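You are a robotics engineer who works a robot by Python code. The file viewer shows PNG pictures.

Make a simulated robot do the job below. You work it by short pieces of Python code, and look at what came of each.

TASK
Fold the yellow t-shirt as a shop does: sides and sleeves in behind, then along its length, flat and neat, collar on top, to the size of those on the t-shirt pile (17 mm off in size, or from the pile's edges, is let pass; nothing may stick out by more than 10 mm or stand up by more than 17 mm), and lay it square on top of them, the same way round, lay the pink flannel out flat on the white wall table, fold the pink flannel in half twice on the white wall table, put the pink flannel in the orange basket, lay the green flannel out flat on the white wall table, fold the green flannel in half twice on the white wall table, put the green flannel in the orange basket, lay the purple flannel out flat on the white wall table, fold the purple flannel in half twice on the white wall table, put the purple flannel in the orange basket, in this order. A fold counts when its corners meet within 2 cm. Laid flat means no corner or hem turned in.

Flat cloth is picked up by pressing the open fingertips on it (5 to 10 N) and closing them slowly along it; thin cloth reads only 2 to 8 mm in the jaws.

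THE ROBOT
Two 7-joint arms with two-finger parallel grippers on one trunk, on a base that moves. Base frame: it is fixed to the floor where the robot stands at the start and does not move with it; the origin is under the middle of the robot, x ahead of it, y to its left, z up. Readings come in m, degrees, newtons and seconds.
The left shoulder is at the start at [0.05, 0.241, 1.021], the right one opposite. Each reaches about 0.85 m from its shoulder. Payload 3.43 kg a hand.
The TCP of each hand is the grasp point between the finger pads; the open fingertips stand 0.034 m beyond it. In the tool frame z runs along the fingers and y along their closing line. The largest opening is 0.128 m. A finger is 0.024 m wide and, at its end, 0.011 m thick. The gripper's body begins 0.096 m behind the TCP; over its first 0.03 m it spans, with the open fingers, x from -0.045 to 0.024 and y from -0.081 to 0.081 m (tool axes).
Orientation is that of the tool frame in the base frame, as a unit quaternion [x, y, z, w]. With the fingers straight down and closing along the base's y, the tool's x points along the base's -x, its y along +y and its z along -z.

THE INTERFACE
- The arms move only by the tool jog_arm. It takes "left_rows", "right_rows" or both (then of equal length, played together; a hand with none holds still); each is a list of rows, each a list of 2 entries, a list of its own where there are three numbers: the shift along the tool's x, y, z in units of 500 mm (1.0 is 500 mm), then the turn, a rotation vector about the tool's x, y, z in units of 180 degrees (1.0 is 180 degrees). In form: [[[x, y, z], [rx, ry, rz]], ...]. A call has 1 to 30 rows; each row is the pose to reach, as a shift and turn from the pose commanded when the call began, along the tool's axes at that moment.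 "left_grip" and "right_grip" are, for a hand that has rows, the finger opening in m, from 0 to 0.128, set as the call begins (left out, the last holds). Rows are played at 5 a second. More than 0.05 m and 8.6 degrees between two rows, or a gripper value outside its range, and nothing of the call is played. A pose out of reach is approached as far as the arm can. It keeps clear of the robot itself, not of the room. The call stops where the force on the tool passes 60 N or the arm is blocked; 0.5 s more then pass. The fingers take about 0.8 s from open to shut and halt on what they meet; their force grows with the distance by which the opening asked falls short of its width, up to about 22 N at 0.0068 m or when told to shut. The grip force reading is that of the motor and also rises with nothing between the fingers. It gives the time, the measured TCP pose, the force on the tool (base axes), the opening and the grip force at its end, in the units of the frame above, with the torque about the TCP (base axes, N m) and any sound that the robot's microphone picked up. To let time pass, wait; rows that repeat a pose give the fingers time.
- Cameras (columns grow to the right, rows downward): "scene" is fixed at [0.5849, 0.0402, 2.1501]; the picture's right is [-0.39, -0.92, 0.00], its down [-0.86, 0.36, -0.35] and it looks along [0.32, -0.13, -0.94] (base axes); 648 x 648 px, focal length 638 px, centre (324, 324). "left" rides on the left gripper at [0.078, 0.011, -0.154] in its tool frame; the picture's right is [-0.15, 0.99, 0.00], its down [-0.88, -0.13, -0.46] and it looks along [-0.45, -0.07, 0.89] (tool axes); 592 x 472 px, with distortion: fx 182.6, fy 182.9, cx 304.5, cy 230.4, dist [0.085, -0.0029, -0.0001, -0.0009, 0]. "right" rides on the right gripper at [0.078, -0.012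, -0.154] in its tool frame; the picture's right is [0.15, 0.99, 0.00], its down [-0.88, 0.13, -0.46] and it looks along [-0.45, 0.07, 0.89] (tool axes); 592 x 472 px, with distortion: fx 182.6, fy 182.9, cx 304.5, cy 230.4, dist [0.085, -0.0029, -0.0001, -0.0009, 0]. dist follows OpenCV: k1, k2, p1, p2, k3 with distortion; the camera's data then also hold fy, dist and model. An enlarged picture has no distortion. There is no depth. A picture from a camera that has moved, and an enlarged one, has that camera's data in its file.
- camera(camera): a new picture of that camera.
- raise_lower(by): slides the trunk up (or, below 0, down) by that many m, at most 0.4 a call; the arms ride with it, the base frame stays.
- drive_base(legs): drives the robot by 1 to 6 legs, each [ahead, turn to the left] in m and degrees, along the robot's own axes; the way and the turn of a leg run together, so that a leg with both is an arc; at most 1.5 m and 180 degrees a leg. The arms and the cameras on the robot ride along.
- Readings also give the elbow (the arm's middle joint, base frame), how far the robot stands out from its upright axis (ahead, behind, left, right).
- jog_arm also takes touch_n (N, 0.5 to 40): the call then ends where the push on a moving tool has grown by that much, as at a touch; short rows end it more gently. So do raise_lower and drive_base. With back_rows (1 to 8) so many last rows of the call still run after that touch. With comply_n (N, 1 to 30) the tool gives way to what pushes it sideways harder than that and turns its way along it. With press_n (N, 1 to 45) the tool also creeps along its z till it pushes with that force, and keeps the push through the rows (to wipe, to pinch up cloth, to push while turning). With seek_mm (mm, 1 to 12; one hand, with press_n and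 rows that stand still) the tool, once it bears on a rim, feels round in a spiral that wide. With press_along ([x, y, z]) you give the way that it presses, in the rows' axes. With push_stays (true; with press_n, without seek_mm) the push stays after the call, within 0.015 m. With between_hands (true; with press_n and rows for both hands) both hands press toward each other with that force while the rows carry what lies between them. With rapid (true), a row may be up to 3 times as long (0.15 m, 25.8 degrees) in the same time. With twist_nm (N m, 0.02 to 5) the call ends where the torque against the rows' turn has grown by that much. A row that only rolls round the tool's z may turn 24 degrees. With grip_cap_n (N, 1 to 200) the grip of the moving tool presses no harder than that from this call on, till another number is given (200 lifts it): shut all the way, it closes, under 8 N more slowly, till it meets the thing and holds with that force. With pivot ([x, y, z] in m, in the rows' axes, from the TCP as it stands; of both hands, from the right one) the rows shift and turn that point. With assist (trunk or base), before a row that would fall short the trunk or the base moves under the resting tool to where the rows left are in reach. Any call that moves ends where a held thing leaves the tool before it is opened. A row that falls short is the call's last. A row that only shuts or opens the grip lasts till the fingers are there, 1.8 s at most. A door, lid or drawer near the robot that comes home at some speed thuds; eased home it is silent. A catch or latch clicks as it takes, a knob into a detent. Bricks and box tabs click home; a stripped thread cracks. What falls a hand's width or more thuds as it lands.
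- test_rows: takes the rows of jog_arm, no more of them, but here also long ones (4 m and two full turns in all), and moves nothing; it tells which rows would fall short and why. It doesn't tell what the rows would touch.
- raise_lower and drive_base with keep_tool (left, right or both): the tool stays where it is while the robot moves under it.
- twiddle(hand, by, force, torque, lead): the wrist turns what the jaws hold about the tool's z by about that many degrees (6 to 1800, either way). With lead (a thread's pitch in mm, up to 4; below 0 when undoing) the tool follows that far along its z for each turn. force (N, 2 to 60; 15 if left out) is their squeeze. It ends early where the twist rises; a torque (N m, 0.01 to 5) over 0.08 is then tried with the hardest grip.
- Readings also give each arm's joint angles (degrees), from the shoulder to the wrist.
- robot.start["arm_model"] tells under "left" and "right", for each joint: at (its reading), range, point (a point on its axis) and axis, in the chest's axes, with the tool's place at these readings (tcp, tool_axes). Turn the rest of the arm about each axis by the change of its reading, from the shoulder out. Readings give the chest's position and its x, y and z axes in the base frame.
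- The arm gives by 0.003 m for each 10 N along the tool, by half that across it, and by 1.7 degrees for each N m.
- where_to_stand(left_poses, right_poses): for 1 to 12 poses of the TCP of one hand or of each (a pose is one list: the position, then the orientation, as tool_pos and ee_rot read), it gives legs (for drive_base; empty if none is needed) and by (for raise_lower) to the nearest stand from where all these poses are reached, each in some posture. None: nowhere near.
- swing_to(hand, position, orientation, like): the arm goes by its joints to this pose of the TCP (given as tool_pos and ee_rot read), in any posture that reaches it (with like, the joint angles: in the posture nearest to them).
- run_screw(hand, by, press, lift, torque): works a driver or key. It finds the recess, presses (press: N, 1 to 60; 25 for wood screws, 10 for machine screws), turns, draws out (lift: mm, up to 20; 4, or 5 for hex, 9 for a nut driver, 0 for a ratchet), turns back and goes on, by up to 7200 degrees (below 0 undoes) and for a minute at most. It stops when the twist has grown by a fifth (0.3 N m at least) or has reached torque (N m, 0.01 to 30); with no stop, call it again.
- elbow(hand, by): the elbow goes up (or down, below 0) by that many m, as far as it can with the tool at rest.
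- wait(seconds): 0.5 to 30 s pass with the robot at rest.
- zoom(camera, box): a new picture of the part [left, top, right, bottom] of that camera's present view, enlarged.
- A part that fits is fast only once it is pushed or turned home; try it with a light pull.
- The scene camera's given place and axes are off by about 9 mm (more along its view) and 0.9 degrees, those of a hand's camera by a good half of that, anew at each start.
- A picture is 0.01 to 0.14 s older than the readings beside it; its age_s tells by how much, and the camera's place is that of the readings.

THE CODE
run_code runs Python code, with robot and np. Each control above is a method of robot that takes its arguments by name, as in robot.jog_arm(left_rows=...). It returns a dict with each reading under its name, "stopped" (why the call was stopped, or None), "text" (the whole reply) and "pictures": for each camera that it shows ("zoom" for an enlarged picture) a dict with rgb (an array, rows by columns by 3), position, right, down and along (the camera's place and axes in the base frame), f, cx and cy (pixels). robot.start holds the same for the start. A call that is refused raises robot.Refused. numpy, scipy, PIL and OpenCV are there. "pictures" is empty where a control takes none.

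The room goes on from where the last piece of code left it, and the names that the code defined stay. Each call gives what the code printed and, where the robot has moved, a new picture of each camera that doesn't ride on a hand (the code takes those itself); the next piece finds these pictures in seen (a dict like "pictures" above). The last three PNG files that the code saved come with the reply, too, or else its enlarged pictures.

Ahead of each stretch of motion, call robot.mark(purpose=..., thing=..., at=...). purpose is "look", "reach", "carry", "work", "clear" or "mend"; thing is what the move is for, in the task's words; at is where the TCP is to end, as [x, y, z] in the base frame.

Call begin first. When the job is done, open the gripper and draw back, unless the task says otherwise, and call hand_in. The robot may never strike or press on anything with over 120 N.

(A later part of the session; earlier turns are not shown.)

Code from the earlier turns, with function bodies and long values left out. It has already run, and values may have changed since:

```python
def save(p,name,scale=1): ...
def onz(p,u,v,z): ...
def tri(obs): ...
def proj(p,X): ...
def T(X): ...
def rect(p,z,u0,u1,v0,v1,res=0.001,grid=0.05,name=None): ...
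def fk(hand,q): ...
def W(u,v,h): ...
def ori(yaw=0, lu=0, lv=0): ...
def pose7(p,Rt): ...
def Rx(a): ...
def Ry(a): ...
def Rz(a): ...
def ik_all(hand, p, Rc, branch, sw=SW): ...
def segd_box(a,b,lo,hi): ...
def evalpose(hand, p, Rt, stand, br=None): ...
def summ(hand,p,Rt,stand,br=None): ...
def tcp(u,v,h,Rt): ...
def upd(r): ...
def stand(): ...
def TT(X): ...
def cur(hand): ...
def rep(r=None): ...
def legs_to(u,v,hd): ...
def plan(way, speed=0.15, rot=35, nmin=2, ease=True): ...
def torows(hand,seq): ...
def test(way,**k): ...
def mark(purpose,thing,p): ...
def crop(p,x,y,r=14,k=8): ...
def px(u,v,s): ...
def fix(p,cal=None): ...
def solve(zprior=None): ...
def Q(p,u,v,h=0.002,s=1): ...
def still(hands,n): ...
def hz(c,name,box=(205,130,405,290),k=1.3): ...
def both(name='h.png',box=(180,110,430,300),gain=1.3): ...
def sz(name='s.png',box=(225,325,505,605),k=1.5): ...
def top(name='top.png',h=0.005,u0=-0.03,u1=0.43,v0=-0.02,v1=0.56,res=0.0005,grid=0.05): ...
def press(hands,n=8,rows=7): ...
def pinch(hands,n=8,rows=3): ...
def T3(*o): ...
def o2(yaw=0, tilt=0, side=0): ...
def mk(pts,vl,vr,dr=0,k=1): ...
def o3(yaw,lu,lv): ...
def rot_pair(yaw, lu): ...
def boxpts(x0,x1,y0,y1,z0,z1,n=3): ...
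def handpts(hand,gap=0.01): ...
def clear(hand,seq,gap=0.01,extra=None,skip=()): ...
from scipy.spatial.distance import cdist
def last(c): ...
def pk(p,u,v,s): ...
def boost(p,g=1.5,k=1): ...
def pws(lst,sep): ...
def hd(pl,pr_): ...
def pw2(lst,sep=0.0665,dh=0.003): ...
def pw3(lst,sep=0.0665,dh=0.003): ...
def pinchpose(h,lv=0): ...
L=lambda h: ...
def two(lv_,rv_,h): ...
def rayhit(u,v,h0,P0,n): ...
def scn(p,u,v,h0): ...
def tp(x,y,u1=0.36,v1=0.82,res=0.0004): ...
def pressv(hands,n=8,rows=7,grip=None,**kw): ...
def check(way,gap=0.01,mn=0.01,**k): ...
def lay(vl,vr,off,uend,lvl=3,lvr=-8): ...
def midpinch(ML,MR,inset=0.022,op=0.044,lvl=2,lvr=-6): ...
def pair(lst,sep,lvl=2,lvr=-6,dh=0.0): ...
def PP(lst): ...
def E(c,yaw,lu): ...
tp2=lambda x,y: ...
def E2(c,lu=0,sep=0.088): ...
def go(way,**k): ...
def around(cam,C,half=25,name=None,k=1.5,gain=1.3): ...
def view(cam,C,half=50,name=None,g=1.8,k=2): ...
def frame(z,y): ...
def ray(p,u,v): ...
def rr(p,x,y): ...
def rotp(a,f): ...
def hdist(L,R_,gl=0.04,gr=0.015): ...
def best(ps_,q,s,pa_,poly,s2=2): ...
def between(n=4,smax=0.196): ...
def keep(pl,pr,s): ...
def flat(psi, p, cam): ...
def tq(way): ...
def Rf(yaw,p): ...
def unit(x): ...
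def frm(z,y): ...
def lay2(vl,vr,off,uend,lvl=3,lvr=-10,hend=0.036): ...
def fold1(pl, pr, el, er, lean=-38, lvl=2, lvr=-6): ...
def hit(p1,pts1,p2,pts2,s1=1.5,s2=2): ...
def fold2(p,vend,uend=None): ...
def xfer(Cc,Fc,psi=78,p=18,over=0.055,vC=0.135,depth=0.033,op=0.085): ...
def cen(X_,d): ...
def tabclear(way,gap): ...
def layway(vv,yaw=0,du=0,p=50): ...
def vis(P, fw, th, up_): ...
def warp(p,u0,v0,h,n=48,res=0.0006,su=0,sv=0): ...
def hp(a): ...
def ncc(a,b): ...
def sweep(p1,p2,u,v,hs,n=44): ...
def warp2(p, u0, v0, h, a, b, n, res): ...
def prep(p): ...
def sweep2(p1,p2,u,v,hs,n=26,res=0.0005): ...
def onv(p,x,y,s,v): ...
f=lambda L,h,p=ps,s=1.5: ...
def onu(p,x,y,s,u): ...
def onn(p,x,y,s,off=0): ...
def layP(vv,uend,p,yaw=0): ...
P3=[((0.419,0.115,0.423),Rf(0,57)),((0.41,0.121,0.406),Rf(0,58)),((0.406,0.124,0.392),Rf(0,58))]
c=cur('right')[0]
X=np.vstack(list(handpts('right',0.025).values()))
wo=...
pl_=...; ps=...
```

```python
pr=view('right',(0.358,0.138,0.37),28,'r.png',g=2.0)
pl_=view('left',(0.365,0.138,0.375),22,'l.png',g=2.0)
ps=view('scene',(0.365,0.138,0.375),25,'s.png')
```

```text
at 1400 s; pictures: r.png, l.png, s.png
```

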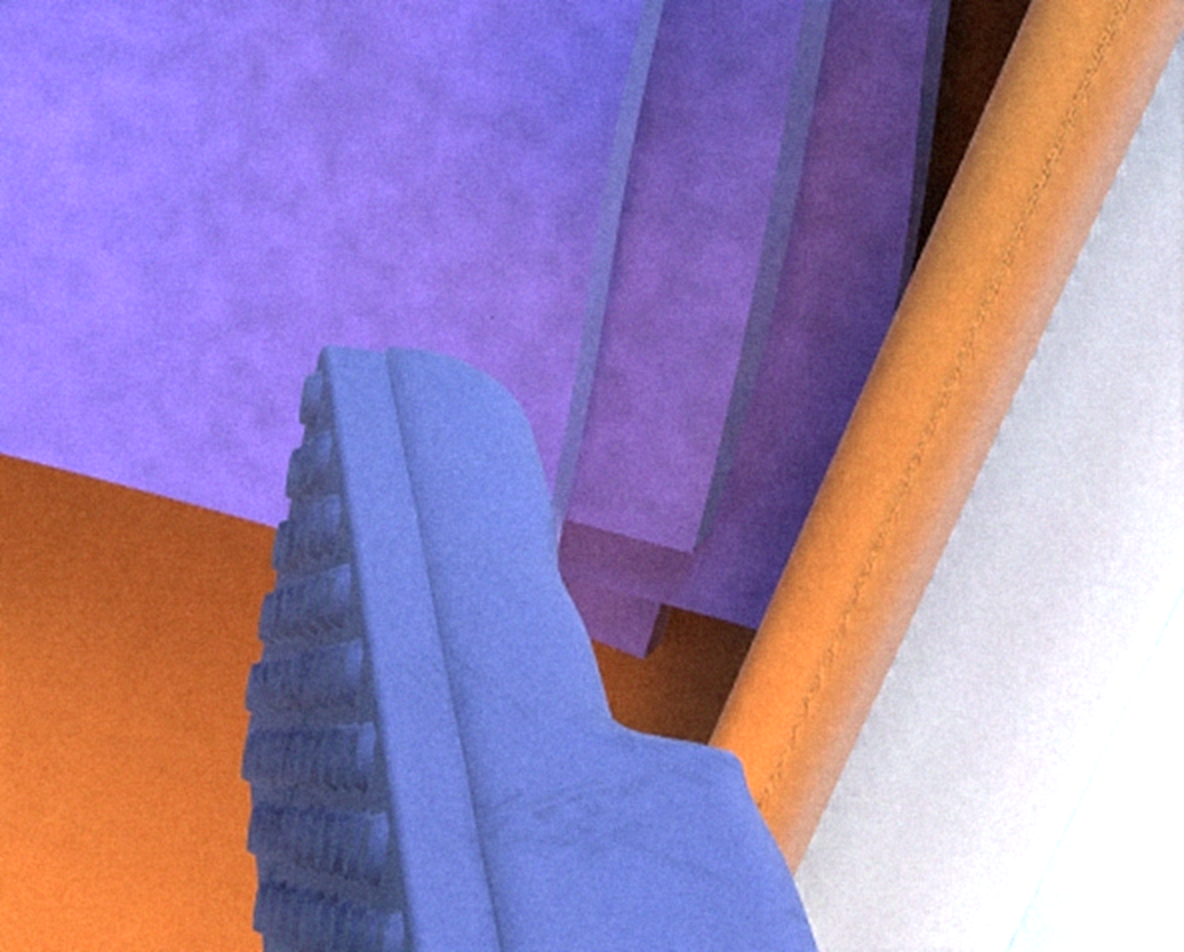

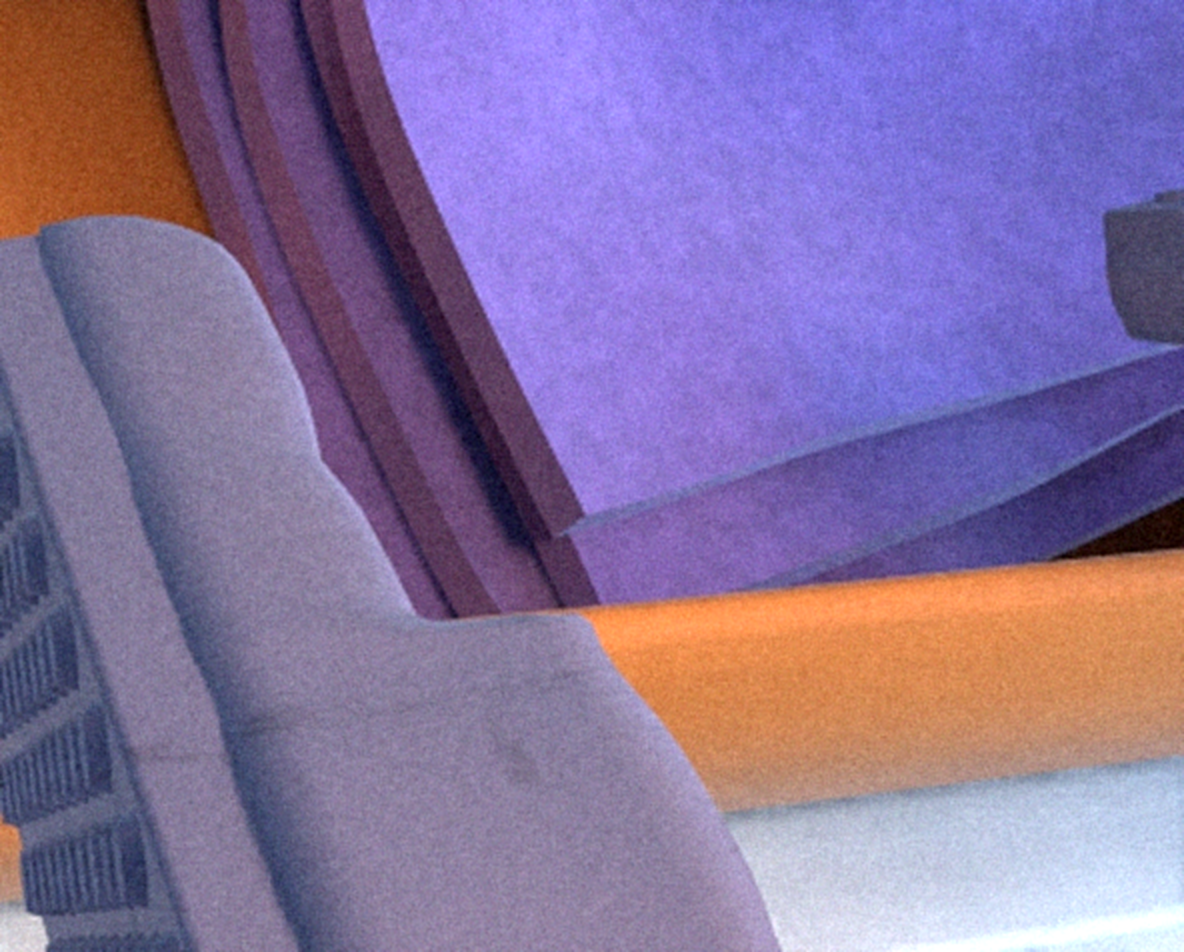

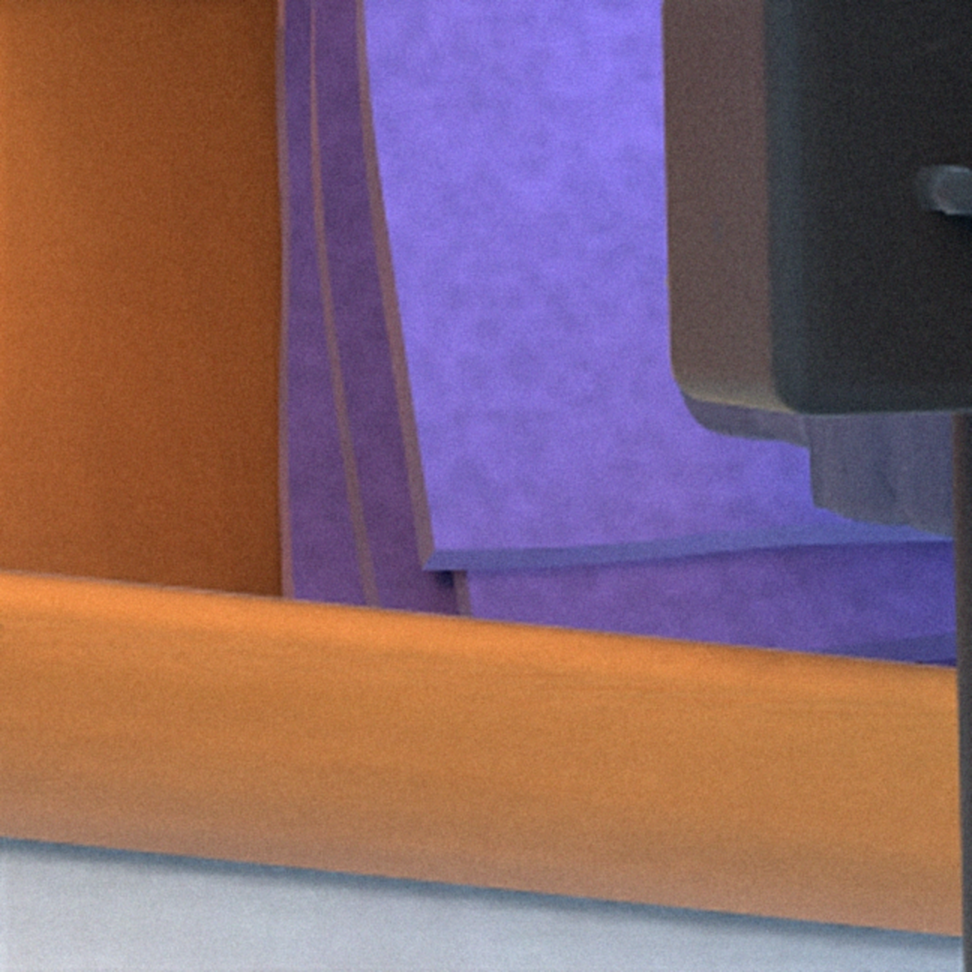

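```python
top=T3(pk(ps,435,550,1.5),pk(pl_,584,517,2));print(top)
hT=top[0][2]
print('top hem by right cam',Q(pr,556,495,hT,2))
sec=Q(pr,692,552,hT-0.0055,2);thi=Q(pr,848,660,hT-0.012,2);bot=Q(pr,645,658,0.362,2)
Pc=np.array([top[0],sec,thi,bot]);print(np.round(Pc,4));print(np.round(cdist(Pc[:,:2],Pc[:,:2]),4))
print('left edges (scene)',Q(ps,470,612,hT-0.0055,1.5),Q(ps,378,602,hT-0.011,1.5),Q(ps,293,592,0.362,1.5))
print('third hem',Q(pr,930,0,hT-0.012,2),Q(pr,900,290,hT-0.012,2))
```

```text
(array([0.3609, 0.1436, 0.3769]), [0.0009, 0.0009])
top hem by right cam [0.3605 0.1362 0.3769]
[[0.3609 0.1436 0.3769]
 [0.3512 0.1382 0.3714]
 [0.339  0.1435 0.3649]
 [0.3528 0.1513 0.362 ]]
[[0.     0.0111 0.0219 0.0112]
 [0.0111 0.     0.0133 0.0132]
 [0.0219 0.0133 0.     0.0158]
 [0.0112 0.0132 0.0158 0.    ]]
left edges (scene) [0.3566 0.1394 0.3714] [0.359  0.1466 0.3659] [0.3607 0.1535 0.362 ]
third hem [0.3514 0.0986 0.3649] [0.3458 0.1174 0.3649]
at 1400 s; pictures: none, as the robot has not moved
```

```python
pl_=view('left',(0.42,0.145,0.38),38,'l.png',g=1.9)
ps=view('scene',(0.42,0.145,0.38),42,'s.png')
pr=view('right',(0.41,0.12,0.38),70,'r.png',g=1.7)
for p in (pl_,ps,pr): prep(p)
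hs=np.arange(0.37,0.405,0.001)
for u in (0.425,0.41,0.395):
    print(u,[sweep2(ps,pl_,u,v,hs,n=28) for v in (0.137,)],[sweep2(pr,pl_,u,v,hs,n=36) for v in (0.125,0.11)])
```

```text
0.425 [(0.49, 0.398, 0, 0.8)] [(0.38, 0.402, 0, 0.8), (0.62, 0.387, 0.8, 0)]
0.41 [(0.5, 0.38, 0.8, 0)] [(0.26, 0.391, -0.8, 0), (0.35, 0.384, 0, 0.8)]
0.395 [(0.66, 0.376, 0, 0)] [(0.53, 0.377, 0, 0), (0.67, 0.376, 0, 0)]
at 1400 s; pictures: l.png, s.png, r.png
```

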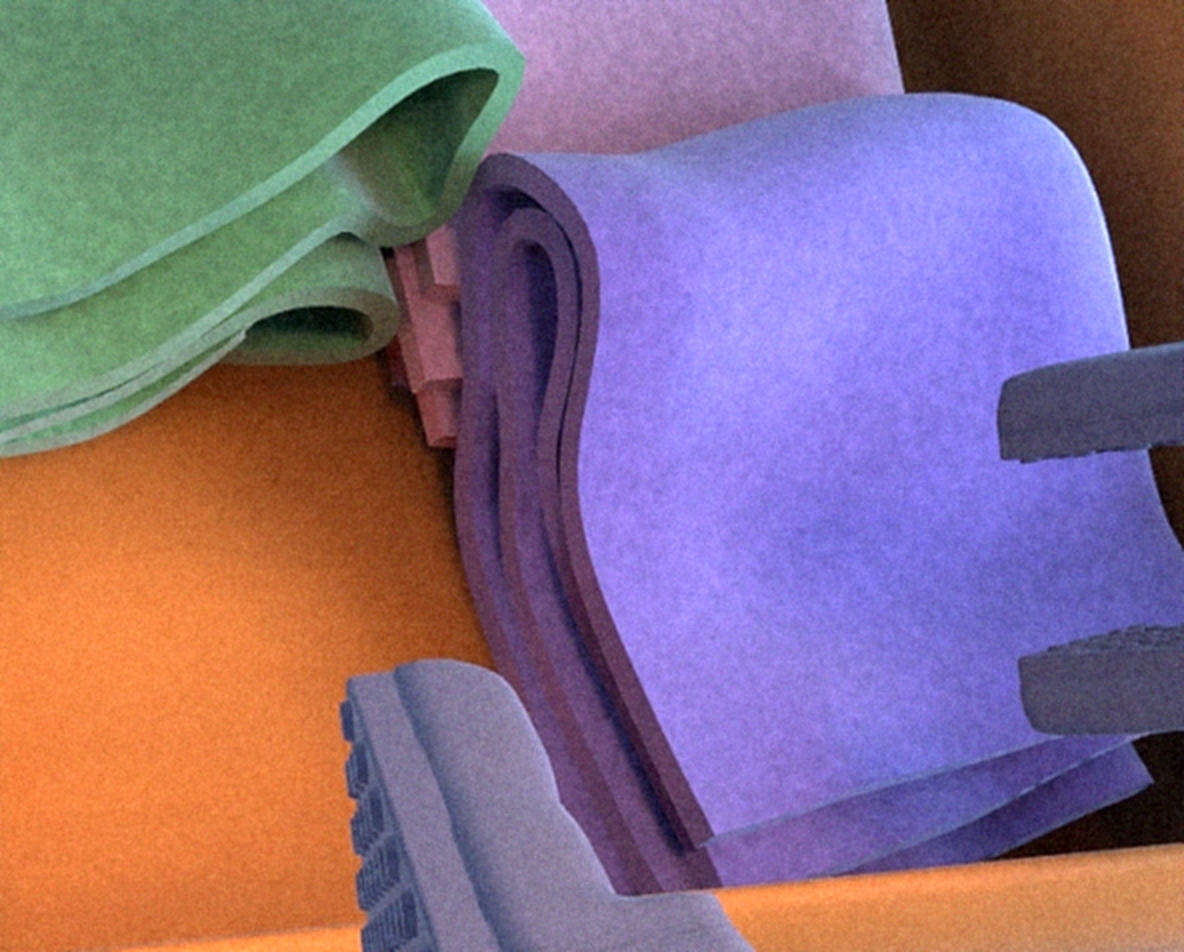

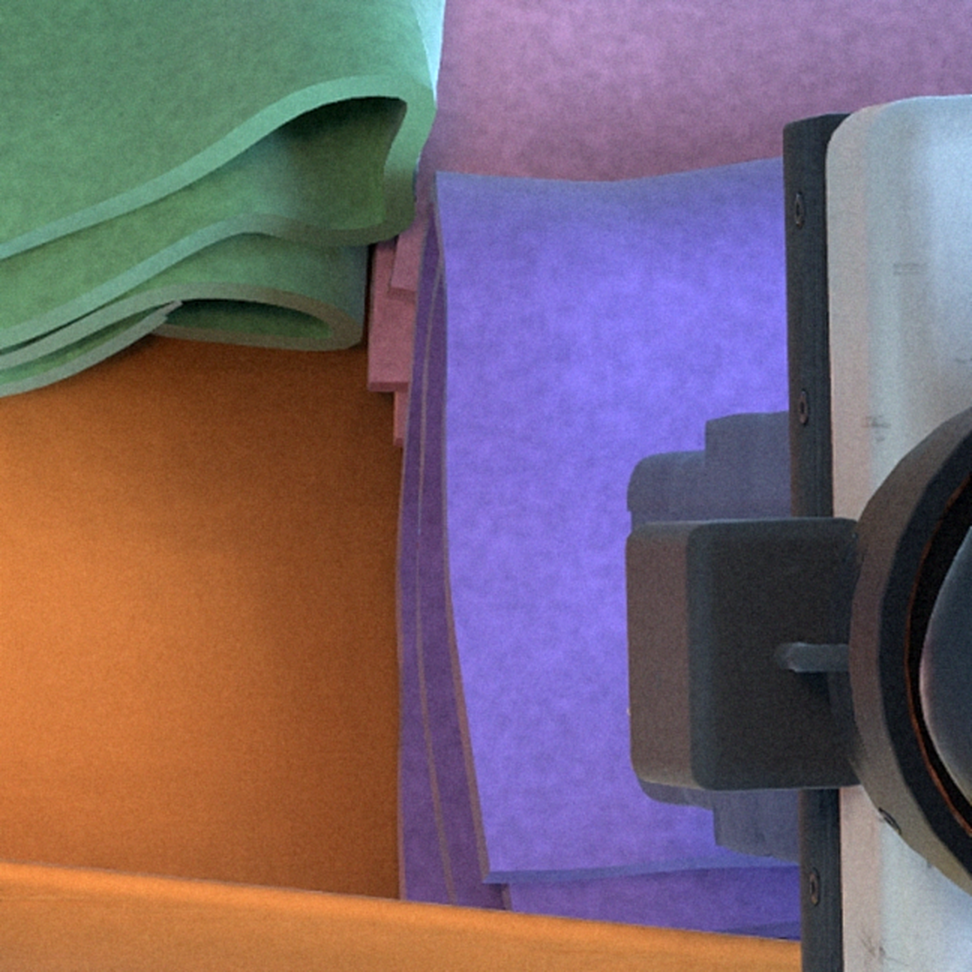

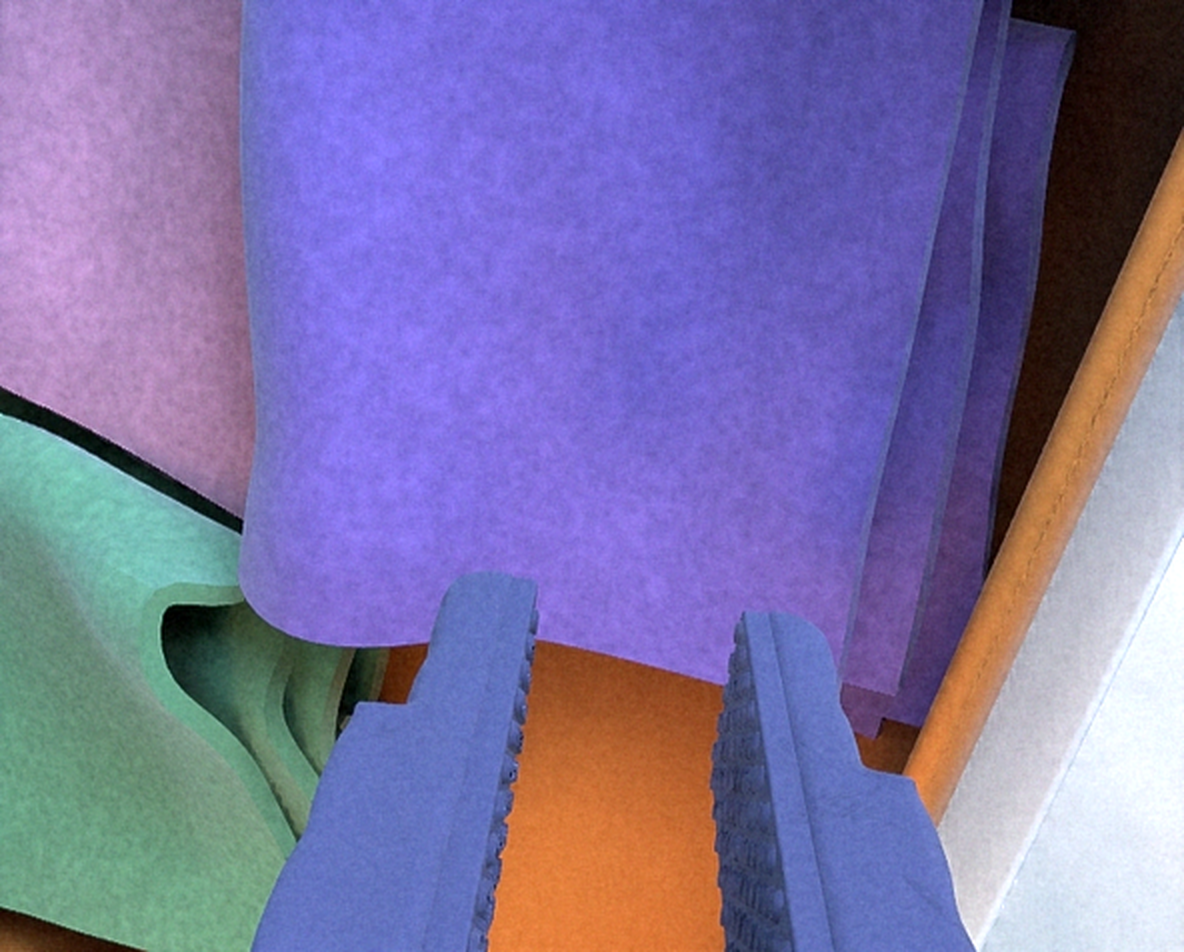

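```python
print(stand()); print(cur('right')); print(cur('left'))
```

```text
(np.float64(-0.16500296815995502), np.float64(0.1303818392824439), np.float64(0.10015256890702773), 1.2205)
(array([0.3737, 0.1222, 0.4402]), array([[ 0.1414, -0.9034,  0.4049],
       [-0.99  , -0.1284,  0.0593],
       [-0.0016, -0.4092, -0.9124]]))
(array([0.3094, 0.3448, 0.524 ]), array([[ 0.7682, -0.139 ,  0.6249],
       [ 0.2252, -0.8551, -0.467 ],
       [ 0.5993,  0.4995, -0.6256]]))
at 1400 s; pictures: none, as the robot has not moved
```

```python
C=np.array([0.37,0.135,0.375])
pl=view('left',C,50,'a.png',g=1.8)
pr=view('right',C,60,'b.png',g=1.8)
ps=view('scene',np.array([0.45,0.14,0.38]),60,'c.png')
print(pl['rgb'].shape,pr['rgb'].shape,ps['rgb'].shape)
```

```text
(476, 592, 3) (476, 592, 3) (648, 648, 3)
at 1400 s; pictures: a.png, b.png, c.png
```

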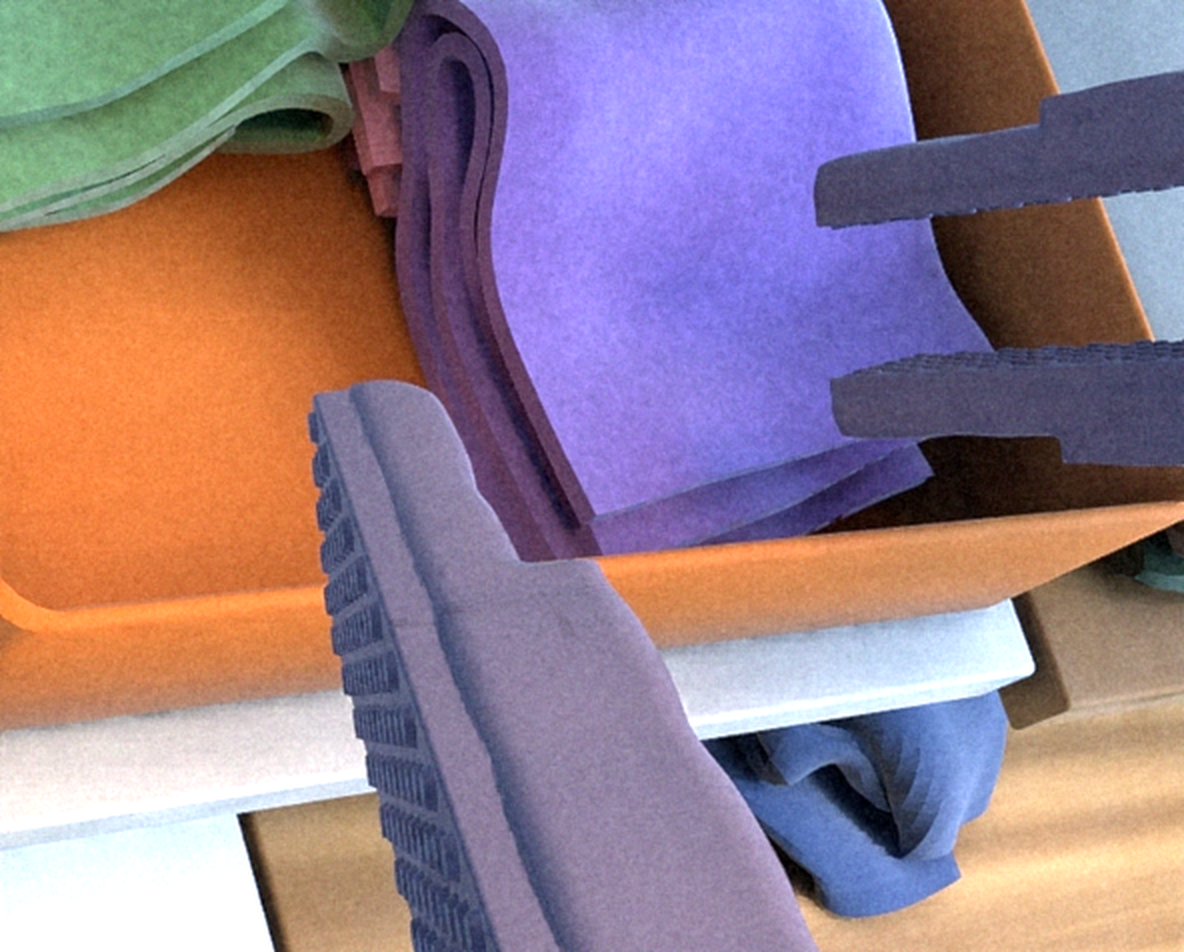

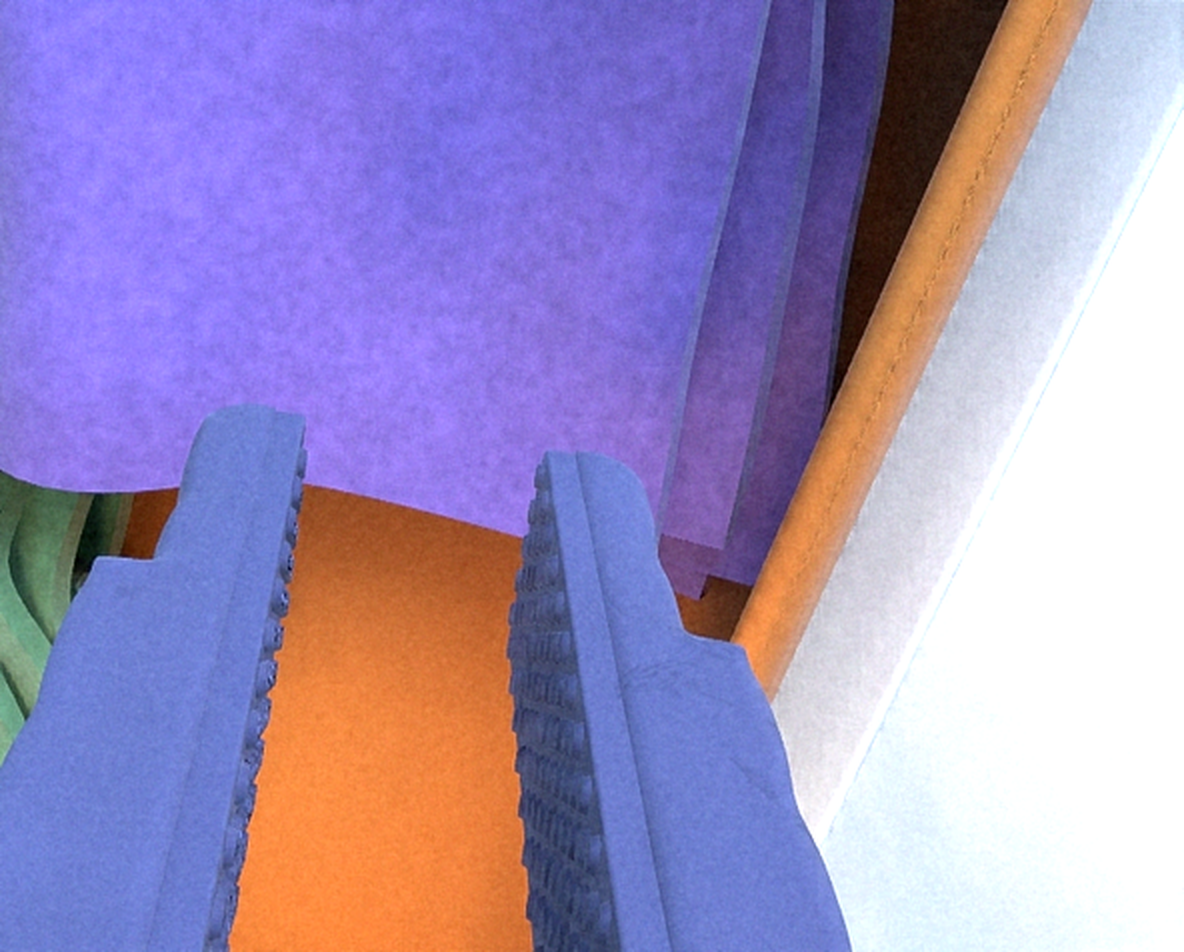

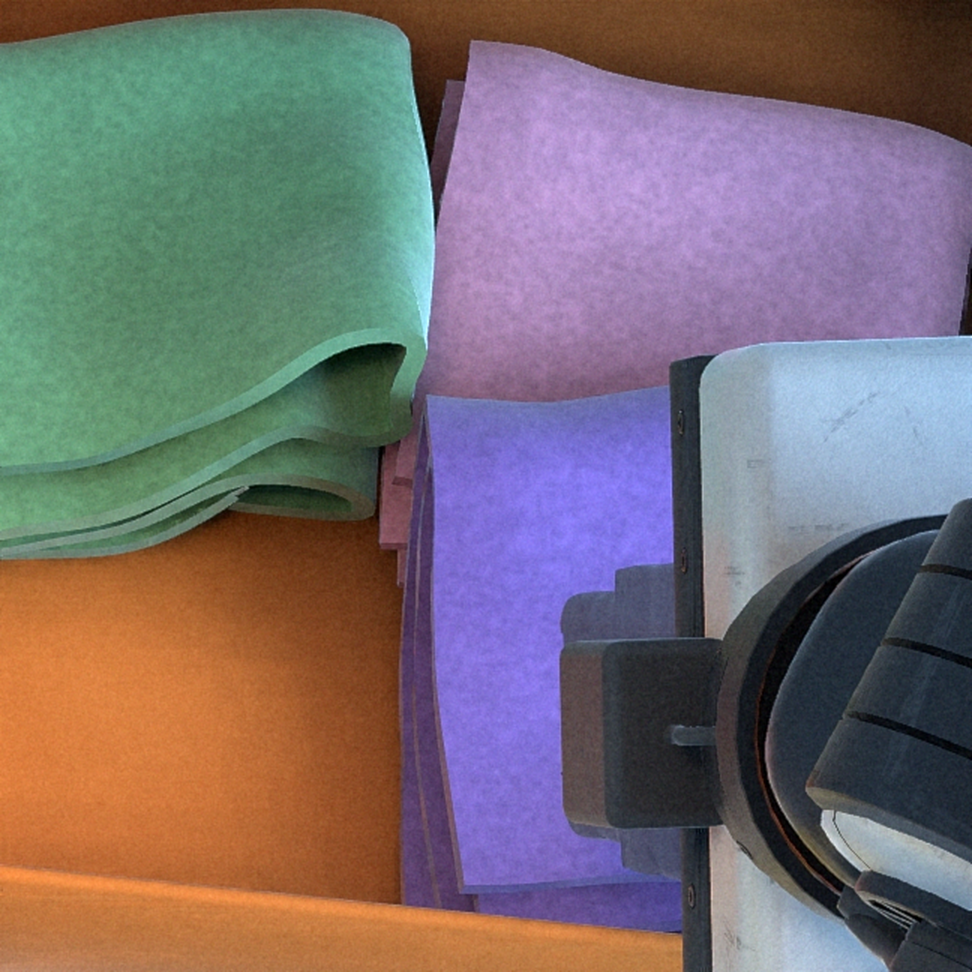

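```python
R=Rf(8,66)
way={'right':[(np.array([0.400,0.124,0.412]),R),(np.array([0.411,0.125,0.388]),R)]}
print(check(way,0.0,mn=0.004,skip=('basket',)))
way2={'right':[(np.array([0.411,0.125,0.380]),R),(np.array([0.400,0.125,0.375]),R)]}
print(clear('right',[(np.array([0.400,0.125,0.375]),R)],0.0))
```

```text
right {'shelf': (0.022, 'fing', 4)}
hands 0.174 2 of 5
5 rows; every row is in reach
True
{'shelf': (0.009, 'fing', 0), 'basket': (0.0, 'fing', 0)}
at 1400 s; pictures: scene
```

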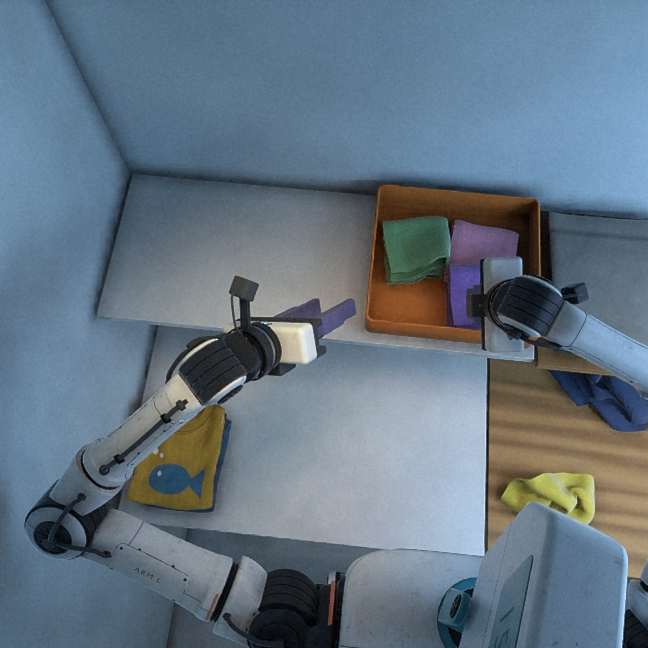

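```python
mark('mend','purple flannel',[0.411,0.125,0.389])
way={'right':[(np.array([0.400,0.124,0.412]),R),(np.array([0.411,0.125,0.389]),R)]}
r=go(way,speed=0.06,grip={'right':0.0})
pl=view('left',np.array([0.39,0.135,0.38]),40,'a.png',g=1.8)
pr=view('right',np.array([0.39,0.135,0.38]),70,'b.png',g=1.8)
```

```text
stopped: None t 1402.4 {"right joints allow a turn about the tool's z of": [20.0, -320.0], 'stops so far': 1}
stand [-0.165  0.13   0.1    1.22 ] out [0.59, 0.28, 0.59, 0.35]
left tip [0.3095 0.3448 0.524 ] z [ 0.62 -0.47 -0.63] x [0.77 0.23 0.6 ] gap 0.0499 gf 0.2 F [-0.3  1.6 -1.1] el [-0.03  0.66  0.53] q [ 124   72  -82  115  108  -71 -126]
right tip [0.4117 0.125  0.3885] z [ 0.4   0.06 -0.91] x [ 0.14 -0.99 -0.  ] gap 0.0 gf 17.5 F [-2.2  3.5  1.4] el [ 0.17 -0.15  0.56] q [109  12 -85  77 -94  90 148]
at 1402 s; pictures: scene, a.png, b.png
```

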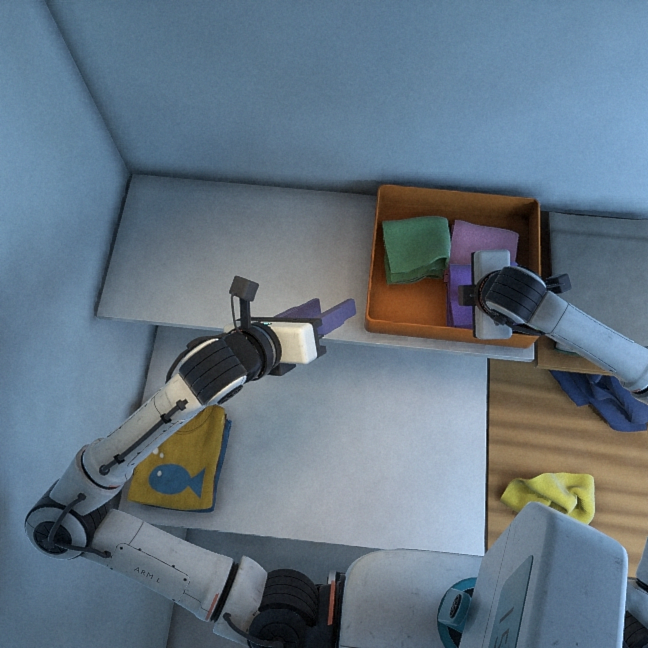

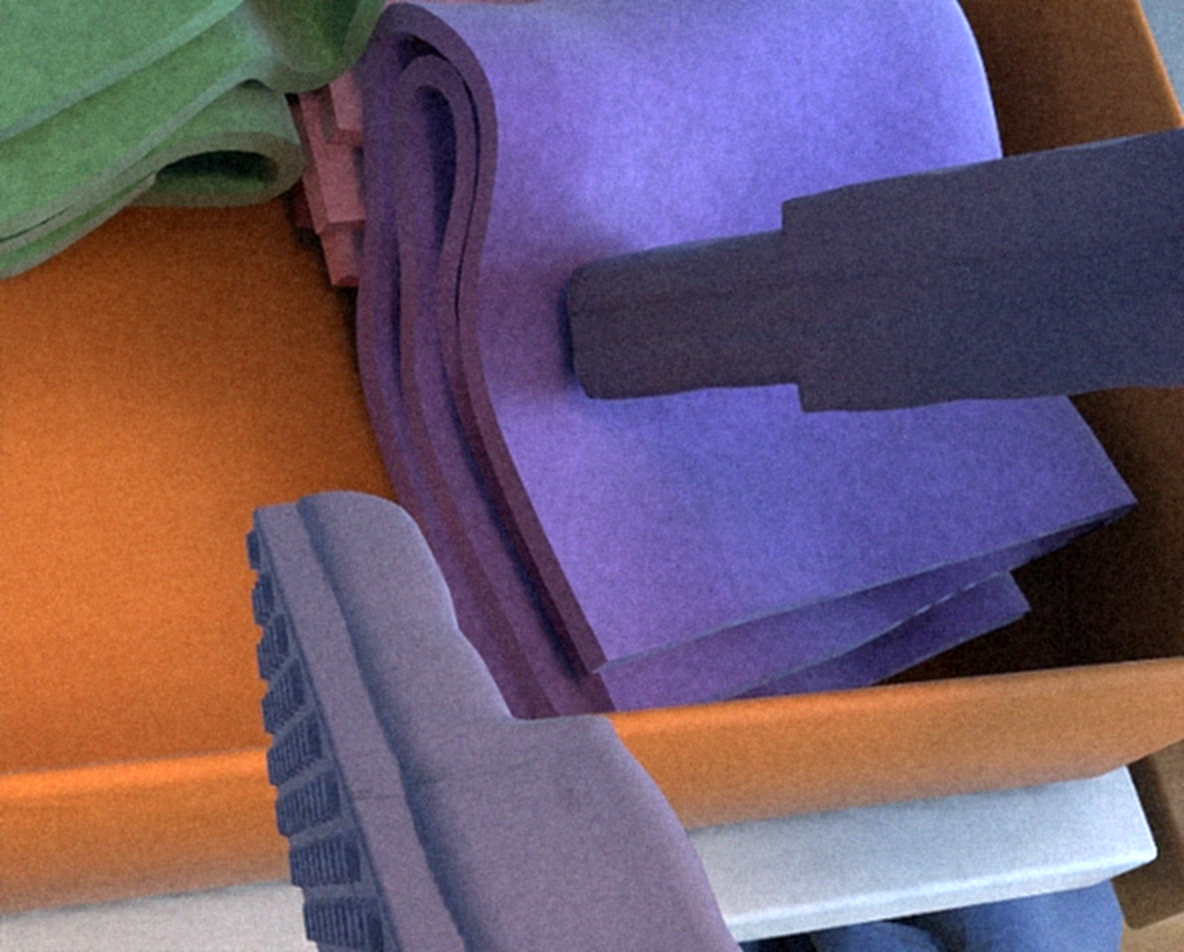

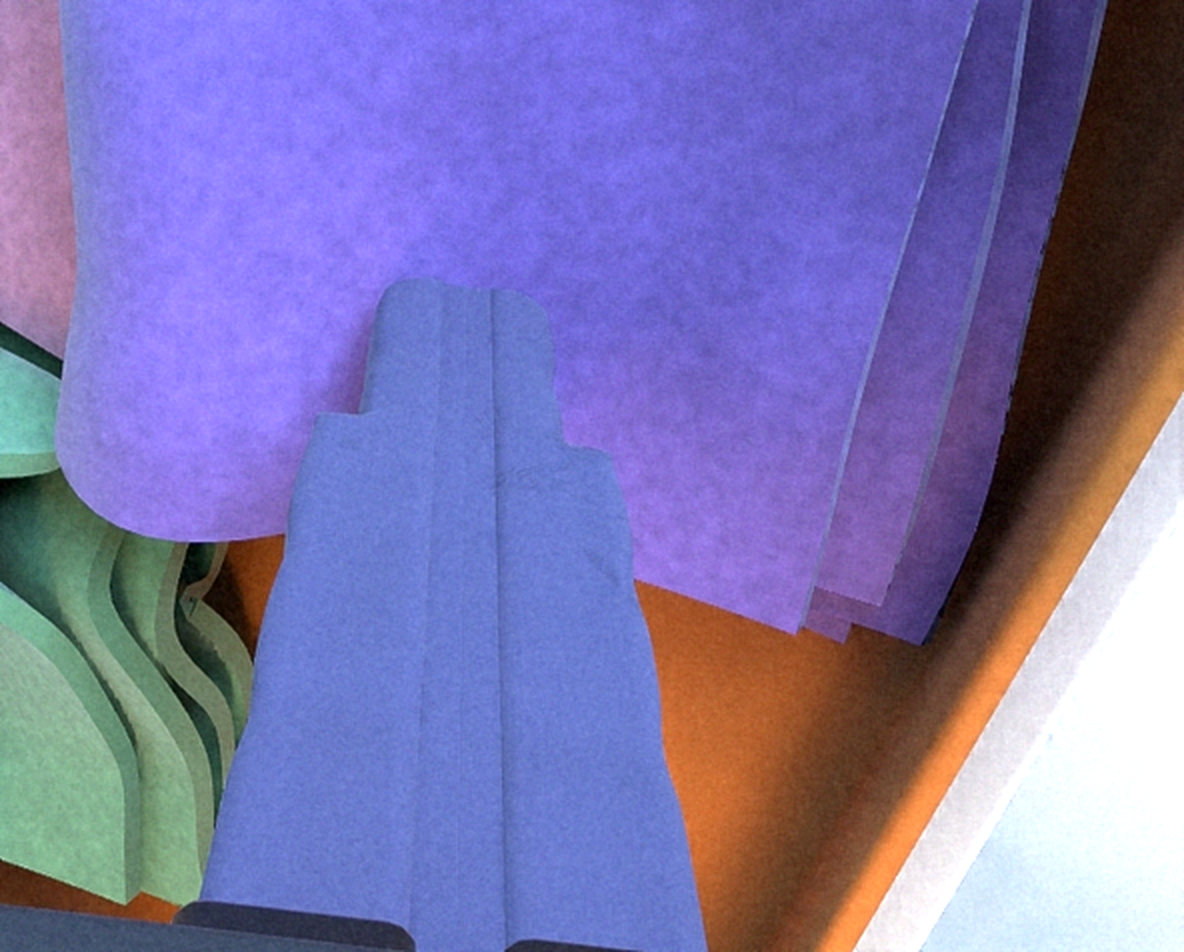

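```python
t,e=T3(pk(pr,797,634,2),pk(pl,600,668,2));print(t,e)
cs={'top':Q(pr,797,634,t[2],2),'2':Q(pr,881,606,0.370,2),'3':Q(pr,922,645,0.364,2),'bot':Q(pr,845,642,0.360,2)}
for k in cs: print(k,np.round(cs[k],4))
ks=list(cs)
for i in range(4):
    for j in range(i+1,4): print(ks[i],ks[j],round(np.linalg.norm((cs[ks[i]]-cs[ks[j]])[:2]),4),round(np.linalg.norm(cs[ks[i]]-cs[ks[j]]),4))
```

```text
[0.3599 0.1449 0.3768] [0.001, 0.001]
top [0.359  0.1447 0.3768]
2 [0.3508 0.1389 0.37  ]
3 [0.3434 0.1448 0.364 ]
bot [0.3528 0.152  0.36  ]
top 2 0.01 0.0121
top 3 0.0156 0.0202
top bot 0.0096 0.0193
2 3 0.0094 0.0112
2 bot 0.0132 0.0166
3 bot 0.0118 0.0125
at 1402 s; pictures: none, as the robot has not moved
```

```python
mark('mend','purple flannel',[0.403,0.125,0.378])
way={'right':[(np.array([0.4105,0.125,0.381]),R),(np.array([0.403,0.125,0.3775]),R)]}
r=go(way,speed=0.012)
pl=view('left',np.array([0.39,0.135,0.38]),40,'a.png',g=1.8)
pr=view('right',np.array([0.385,0.135,0.38]),70,'b.png',g=1.8)
```

```text
stopped: None t 1404.4 {"right joints allow a turn about the tool's z of": [20.0, -320.0], 'stops so far': 1}
stand [-0.165  0.13   0.1    1.22 ] out [0.58, 0.28, 0.59, 0.35]
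left tip [0.3095 0.3448 0.524 ] z [ 0.62 -0.47 -0.63] x [0.77 0.23 0.6 ] gap 0.0499 gf 0.1 F [ 1.1  2.8 -0.9] el [-0.03  0.66  0.53] q [ 124   72  -82  115  108  -71 -126]
right tip [0.4029 0.1248 0.3781] z [ 0.4   0.06 -0.92] x [ 0.14 -0.99 -0.  ] gap 0.0 gf 17.1 F [0.5 2.7 3.3] el [ 0.18 -0.16  0.56] q [108  13 -85  80 -94  90 150]
at 1404 s; pictures: scene, a.png, b.png
```

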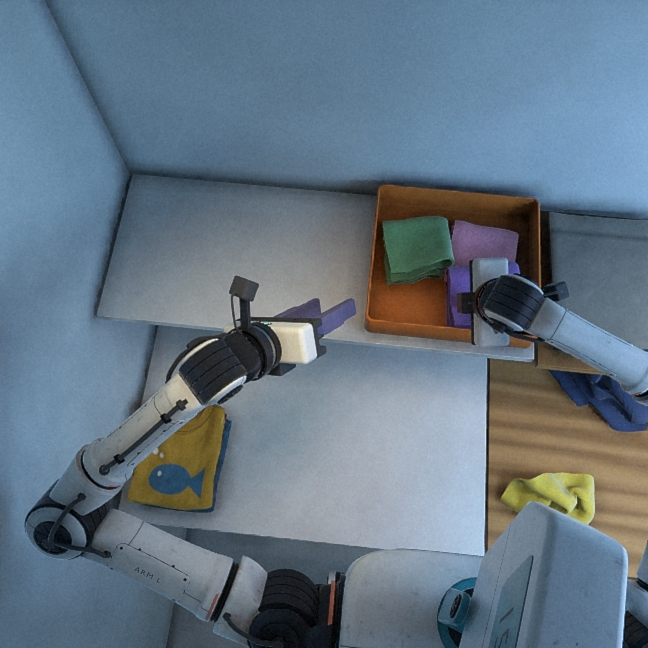

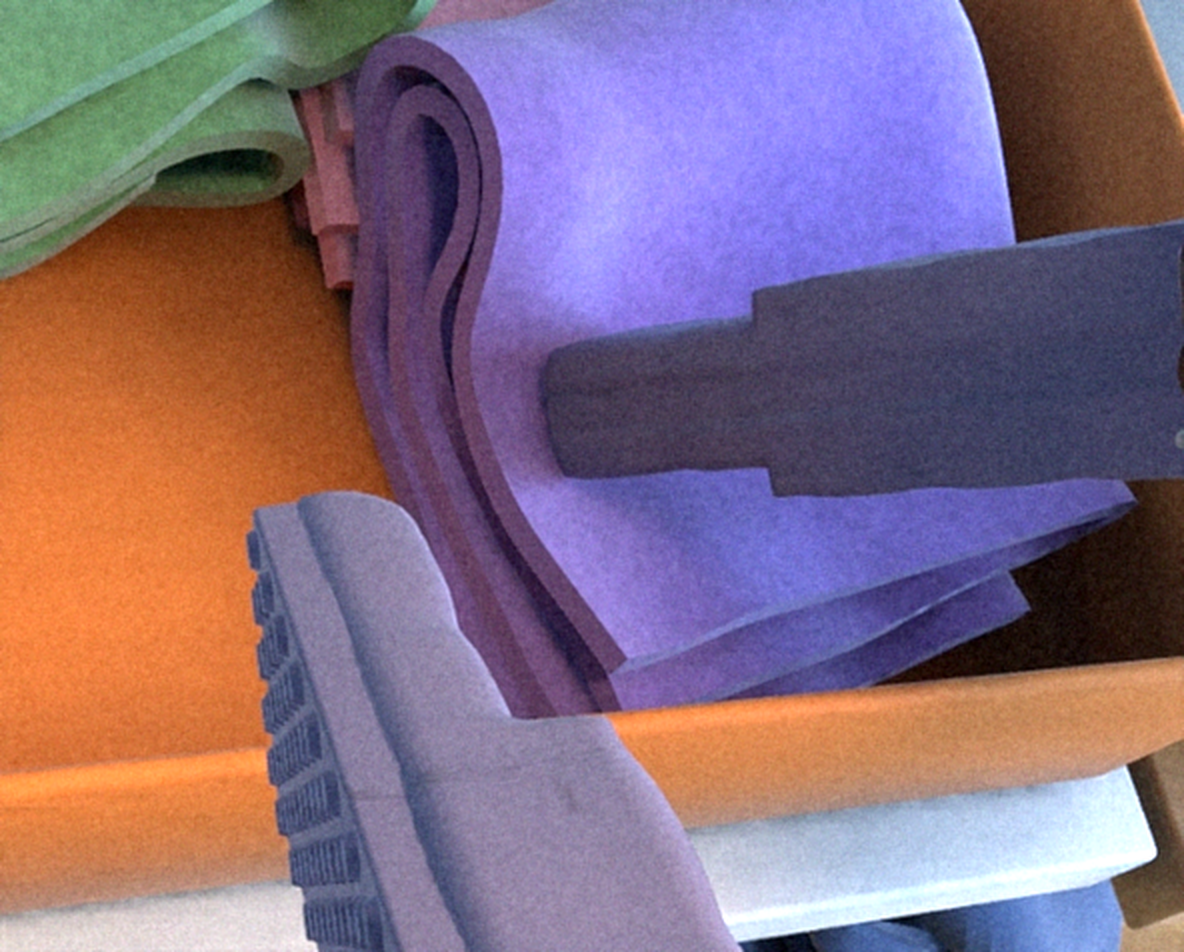

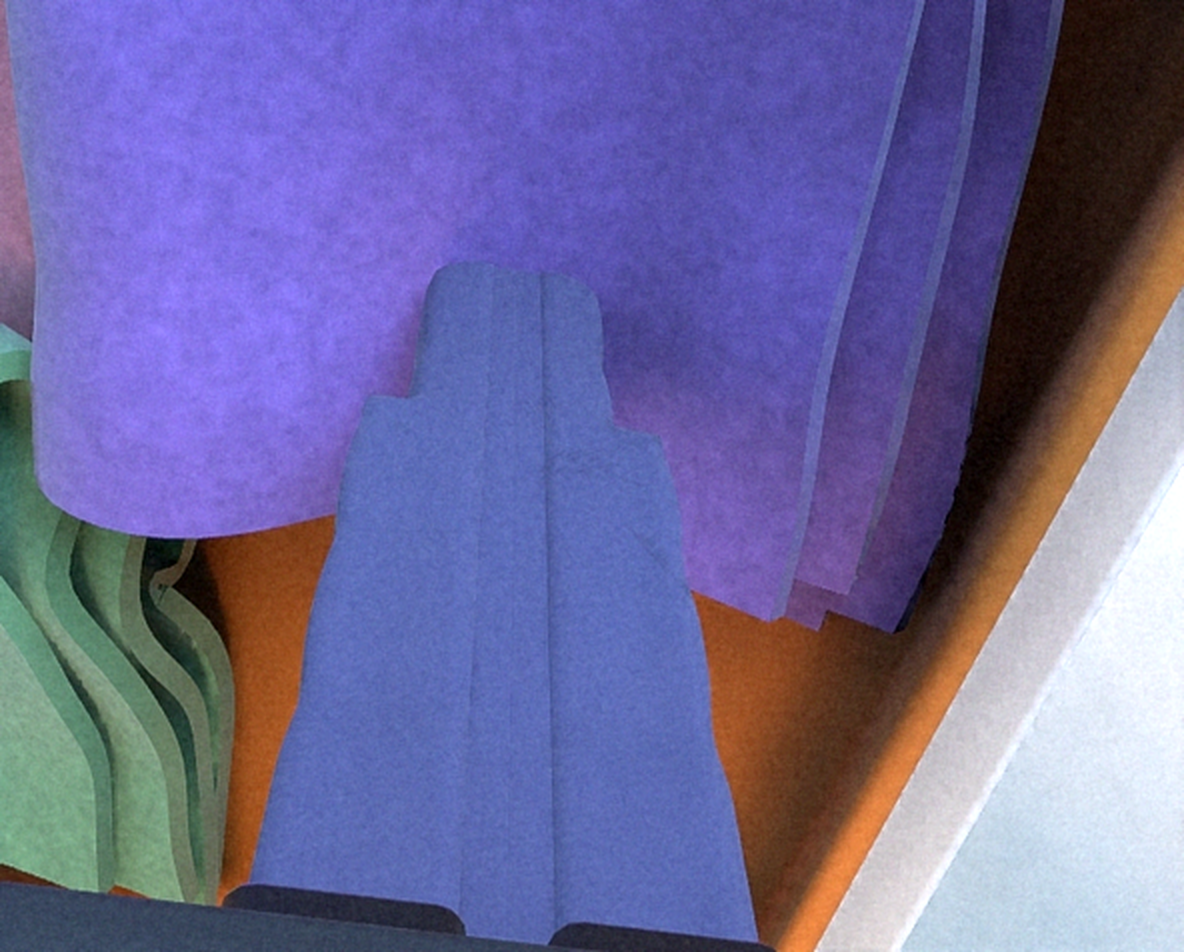

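```python
way={'right':[(np.array([0.396,0.125,0.377]),R)]}
r=go(way,speed=0.012)
pl=view('left',np.array([0.39,0.135,0.38]),40,'a.png',g=1.8)
pr=view('right',np.array([0.38,0.135,0.38]),70,'b.png',g=1.8)
```

```text
stopped: None t 1405.6 {"right joints allow a turn about the tool's z of": [20.0, -320.0], 'stops so far': 1}
stand [-0.165  0.13   0.1    1.22 ] out [0.57, 0.28, 0.59, 0.35]
left tip [0.3095 0.3448 0.524 ] z [ 0.62 -0.47 -0.63] x [0.77 0.23 0.6 ] gap 0.0499 gf 0.0 F [0.  2.  0.2] el [-0.03  0.66  0.53] q [ 124   72  -82  115  108  -71 -126]
right tip [0.3959 0.1252 0.3766] z [ 0.4   0.06 -0.92] x [ 0.14 -0.99 -0.  ] gap 0.0 gf 17.4 F [1.2 1.2 4.1] el [ 0.18 -0.16  0.56] q [108  13 -85  82 -94  90 151]
at 1406 s; pictures: scene, a.png, b.png
```

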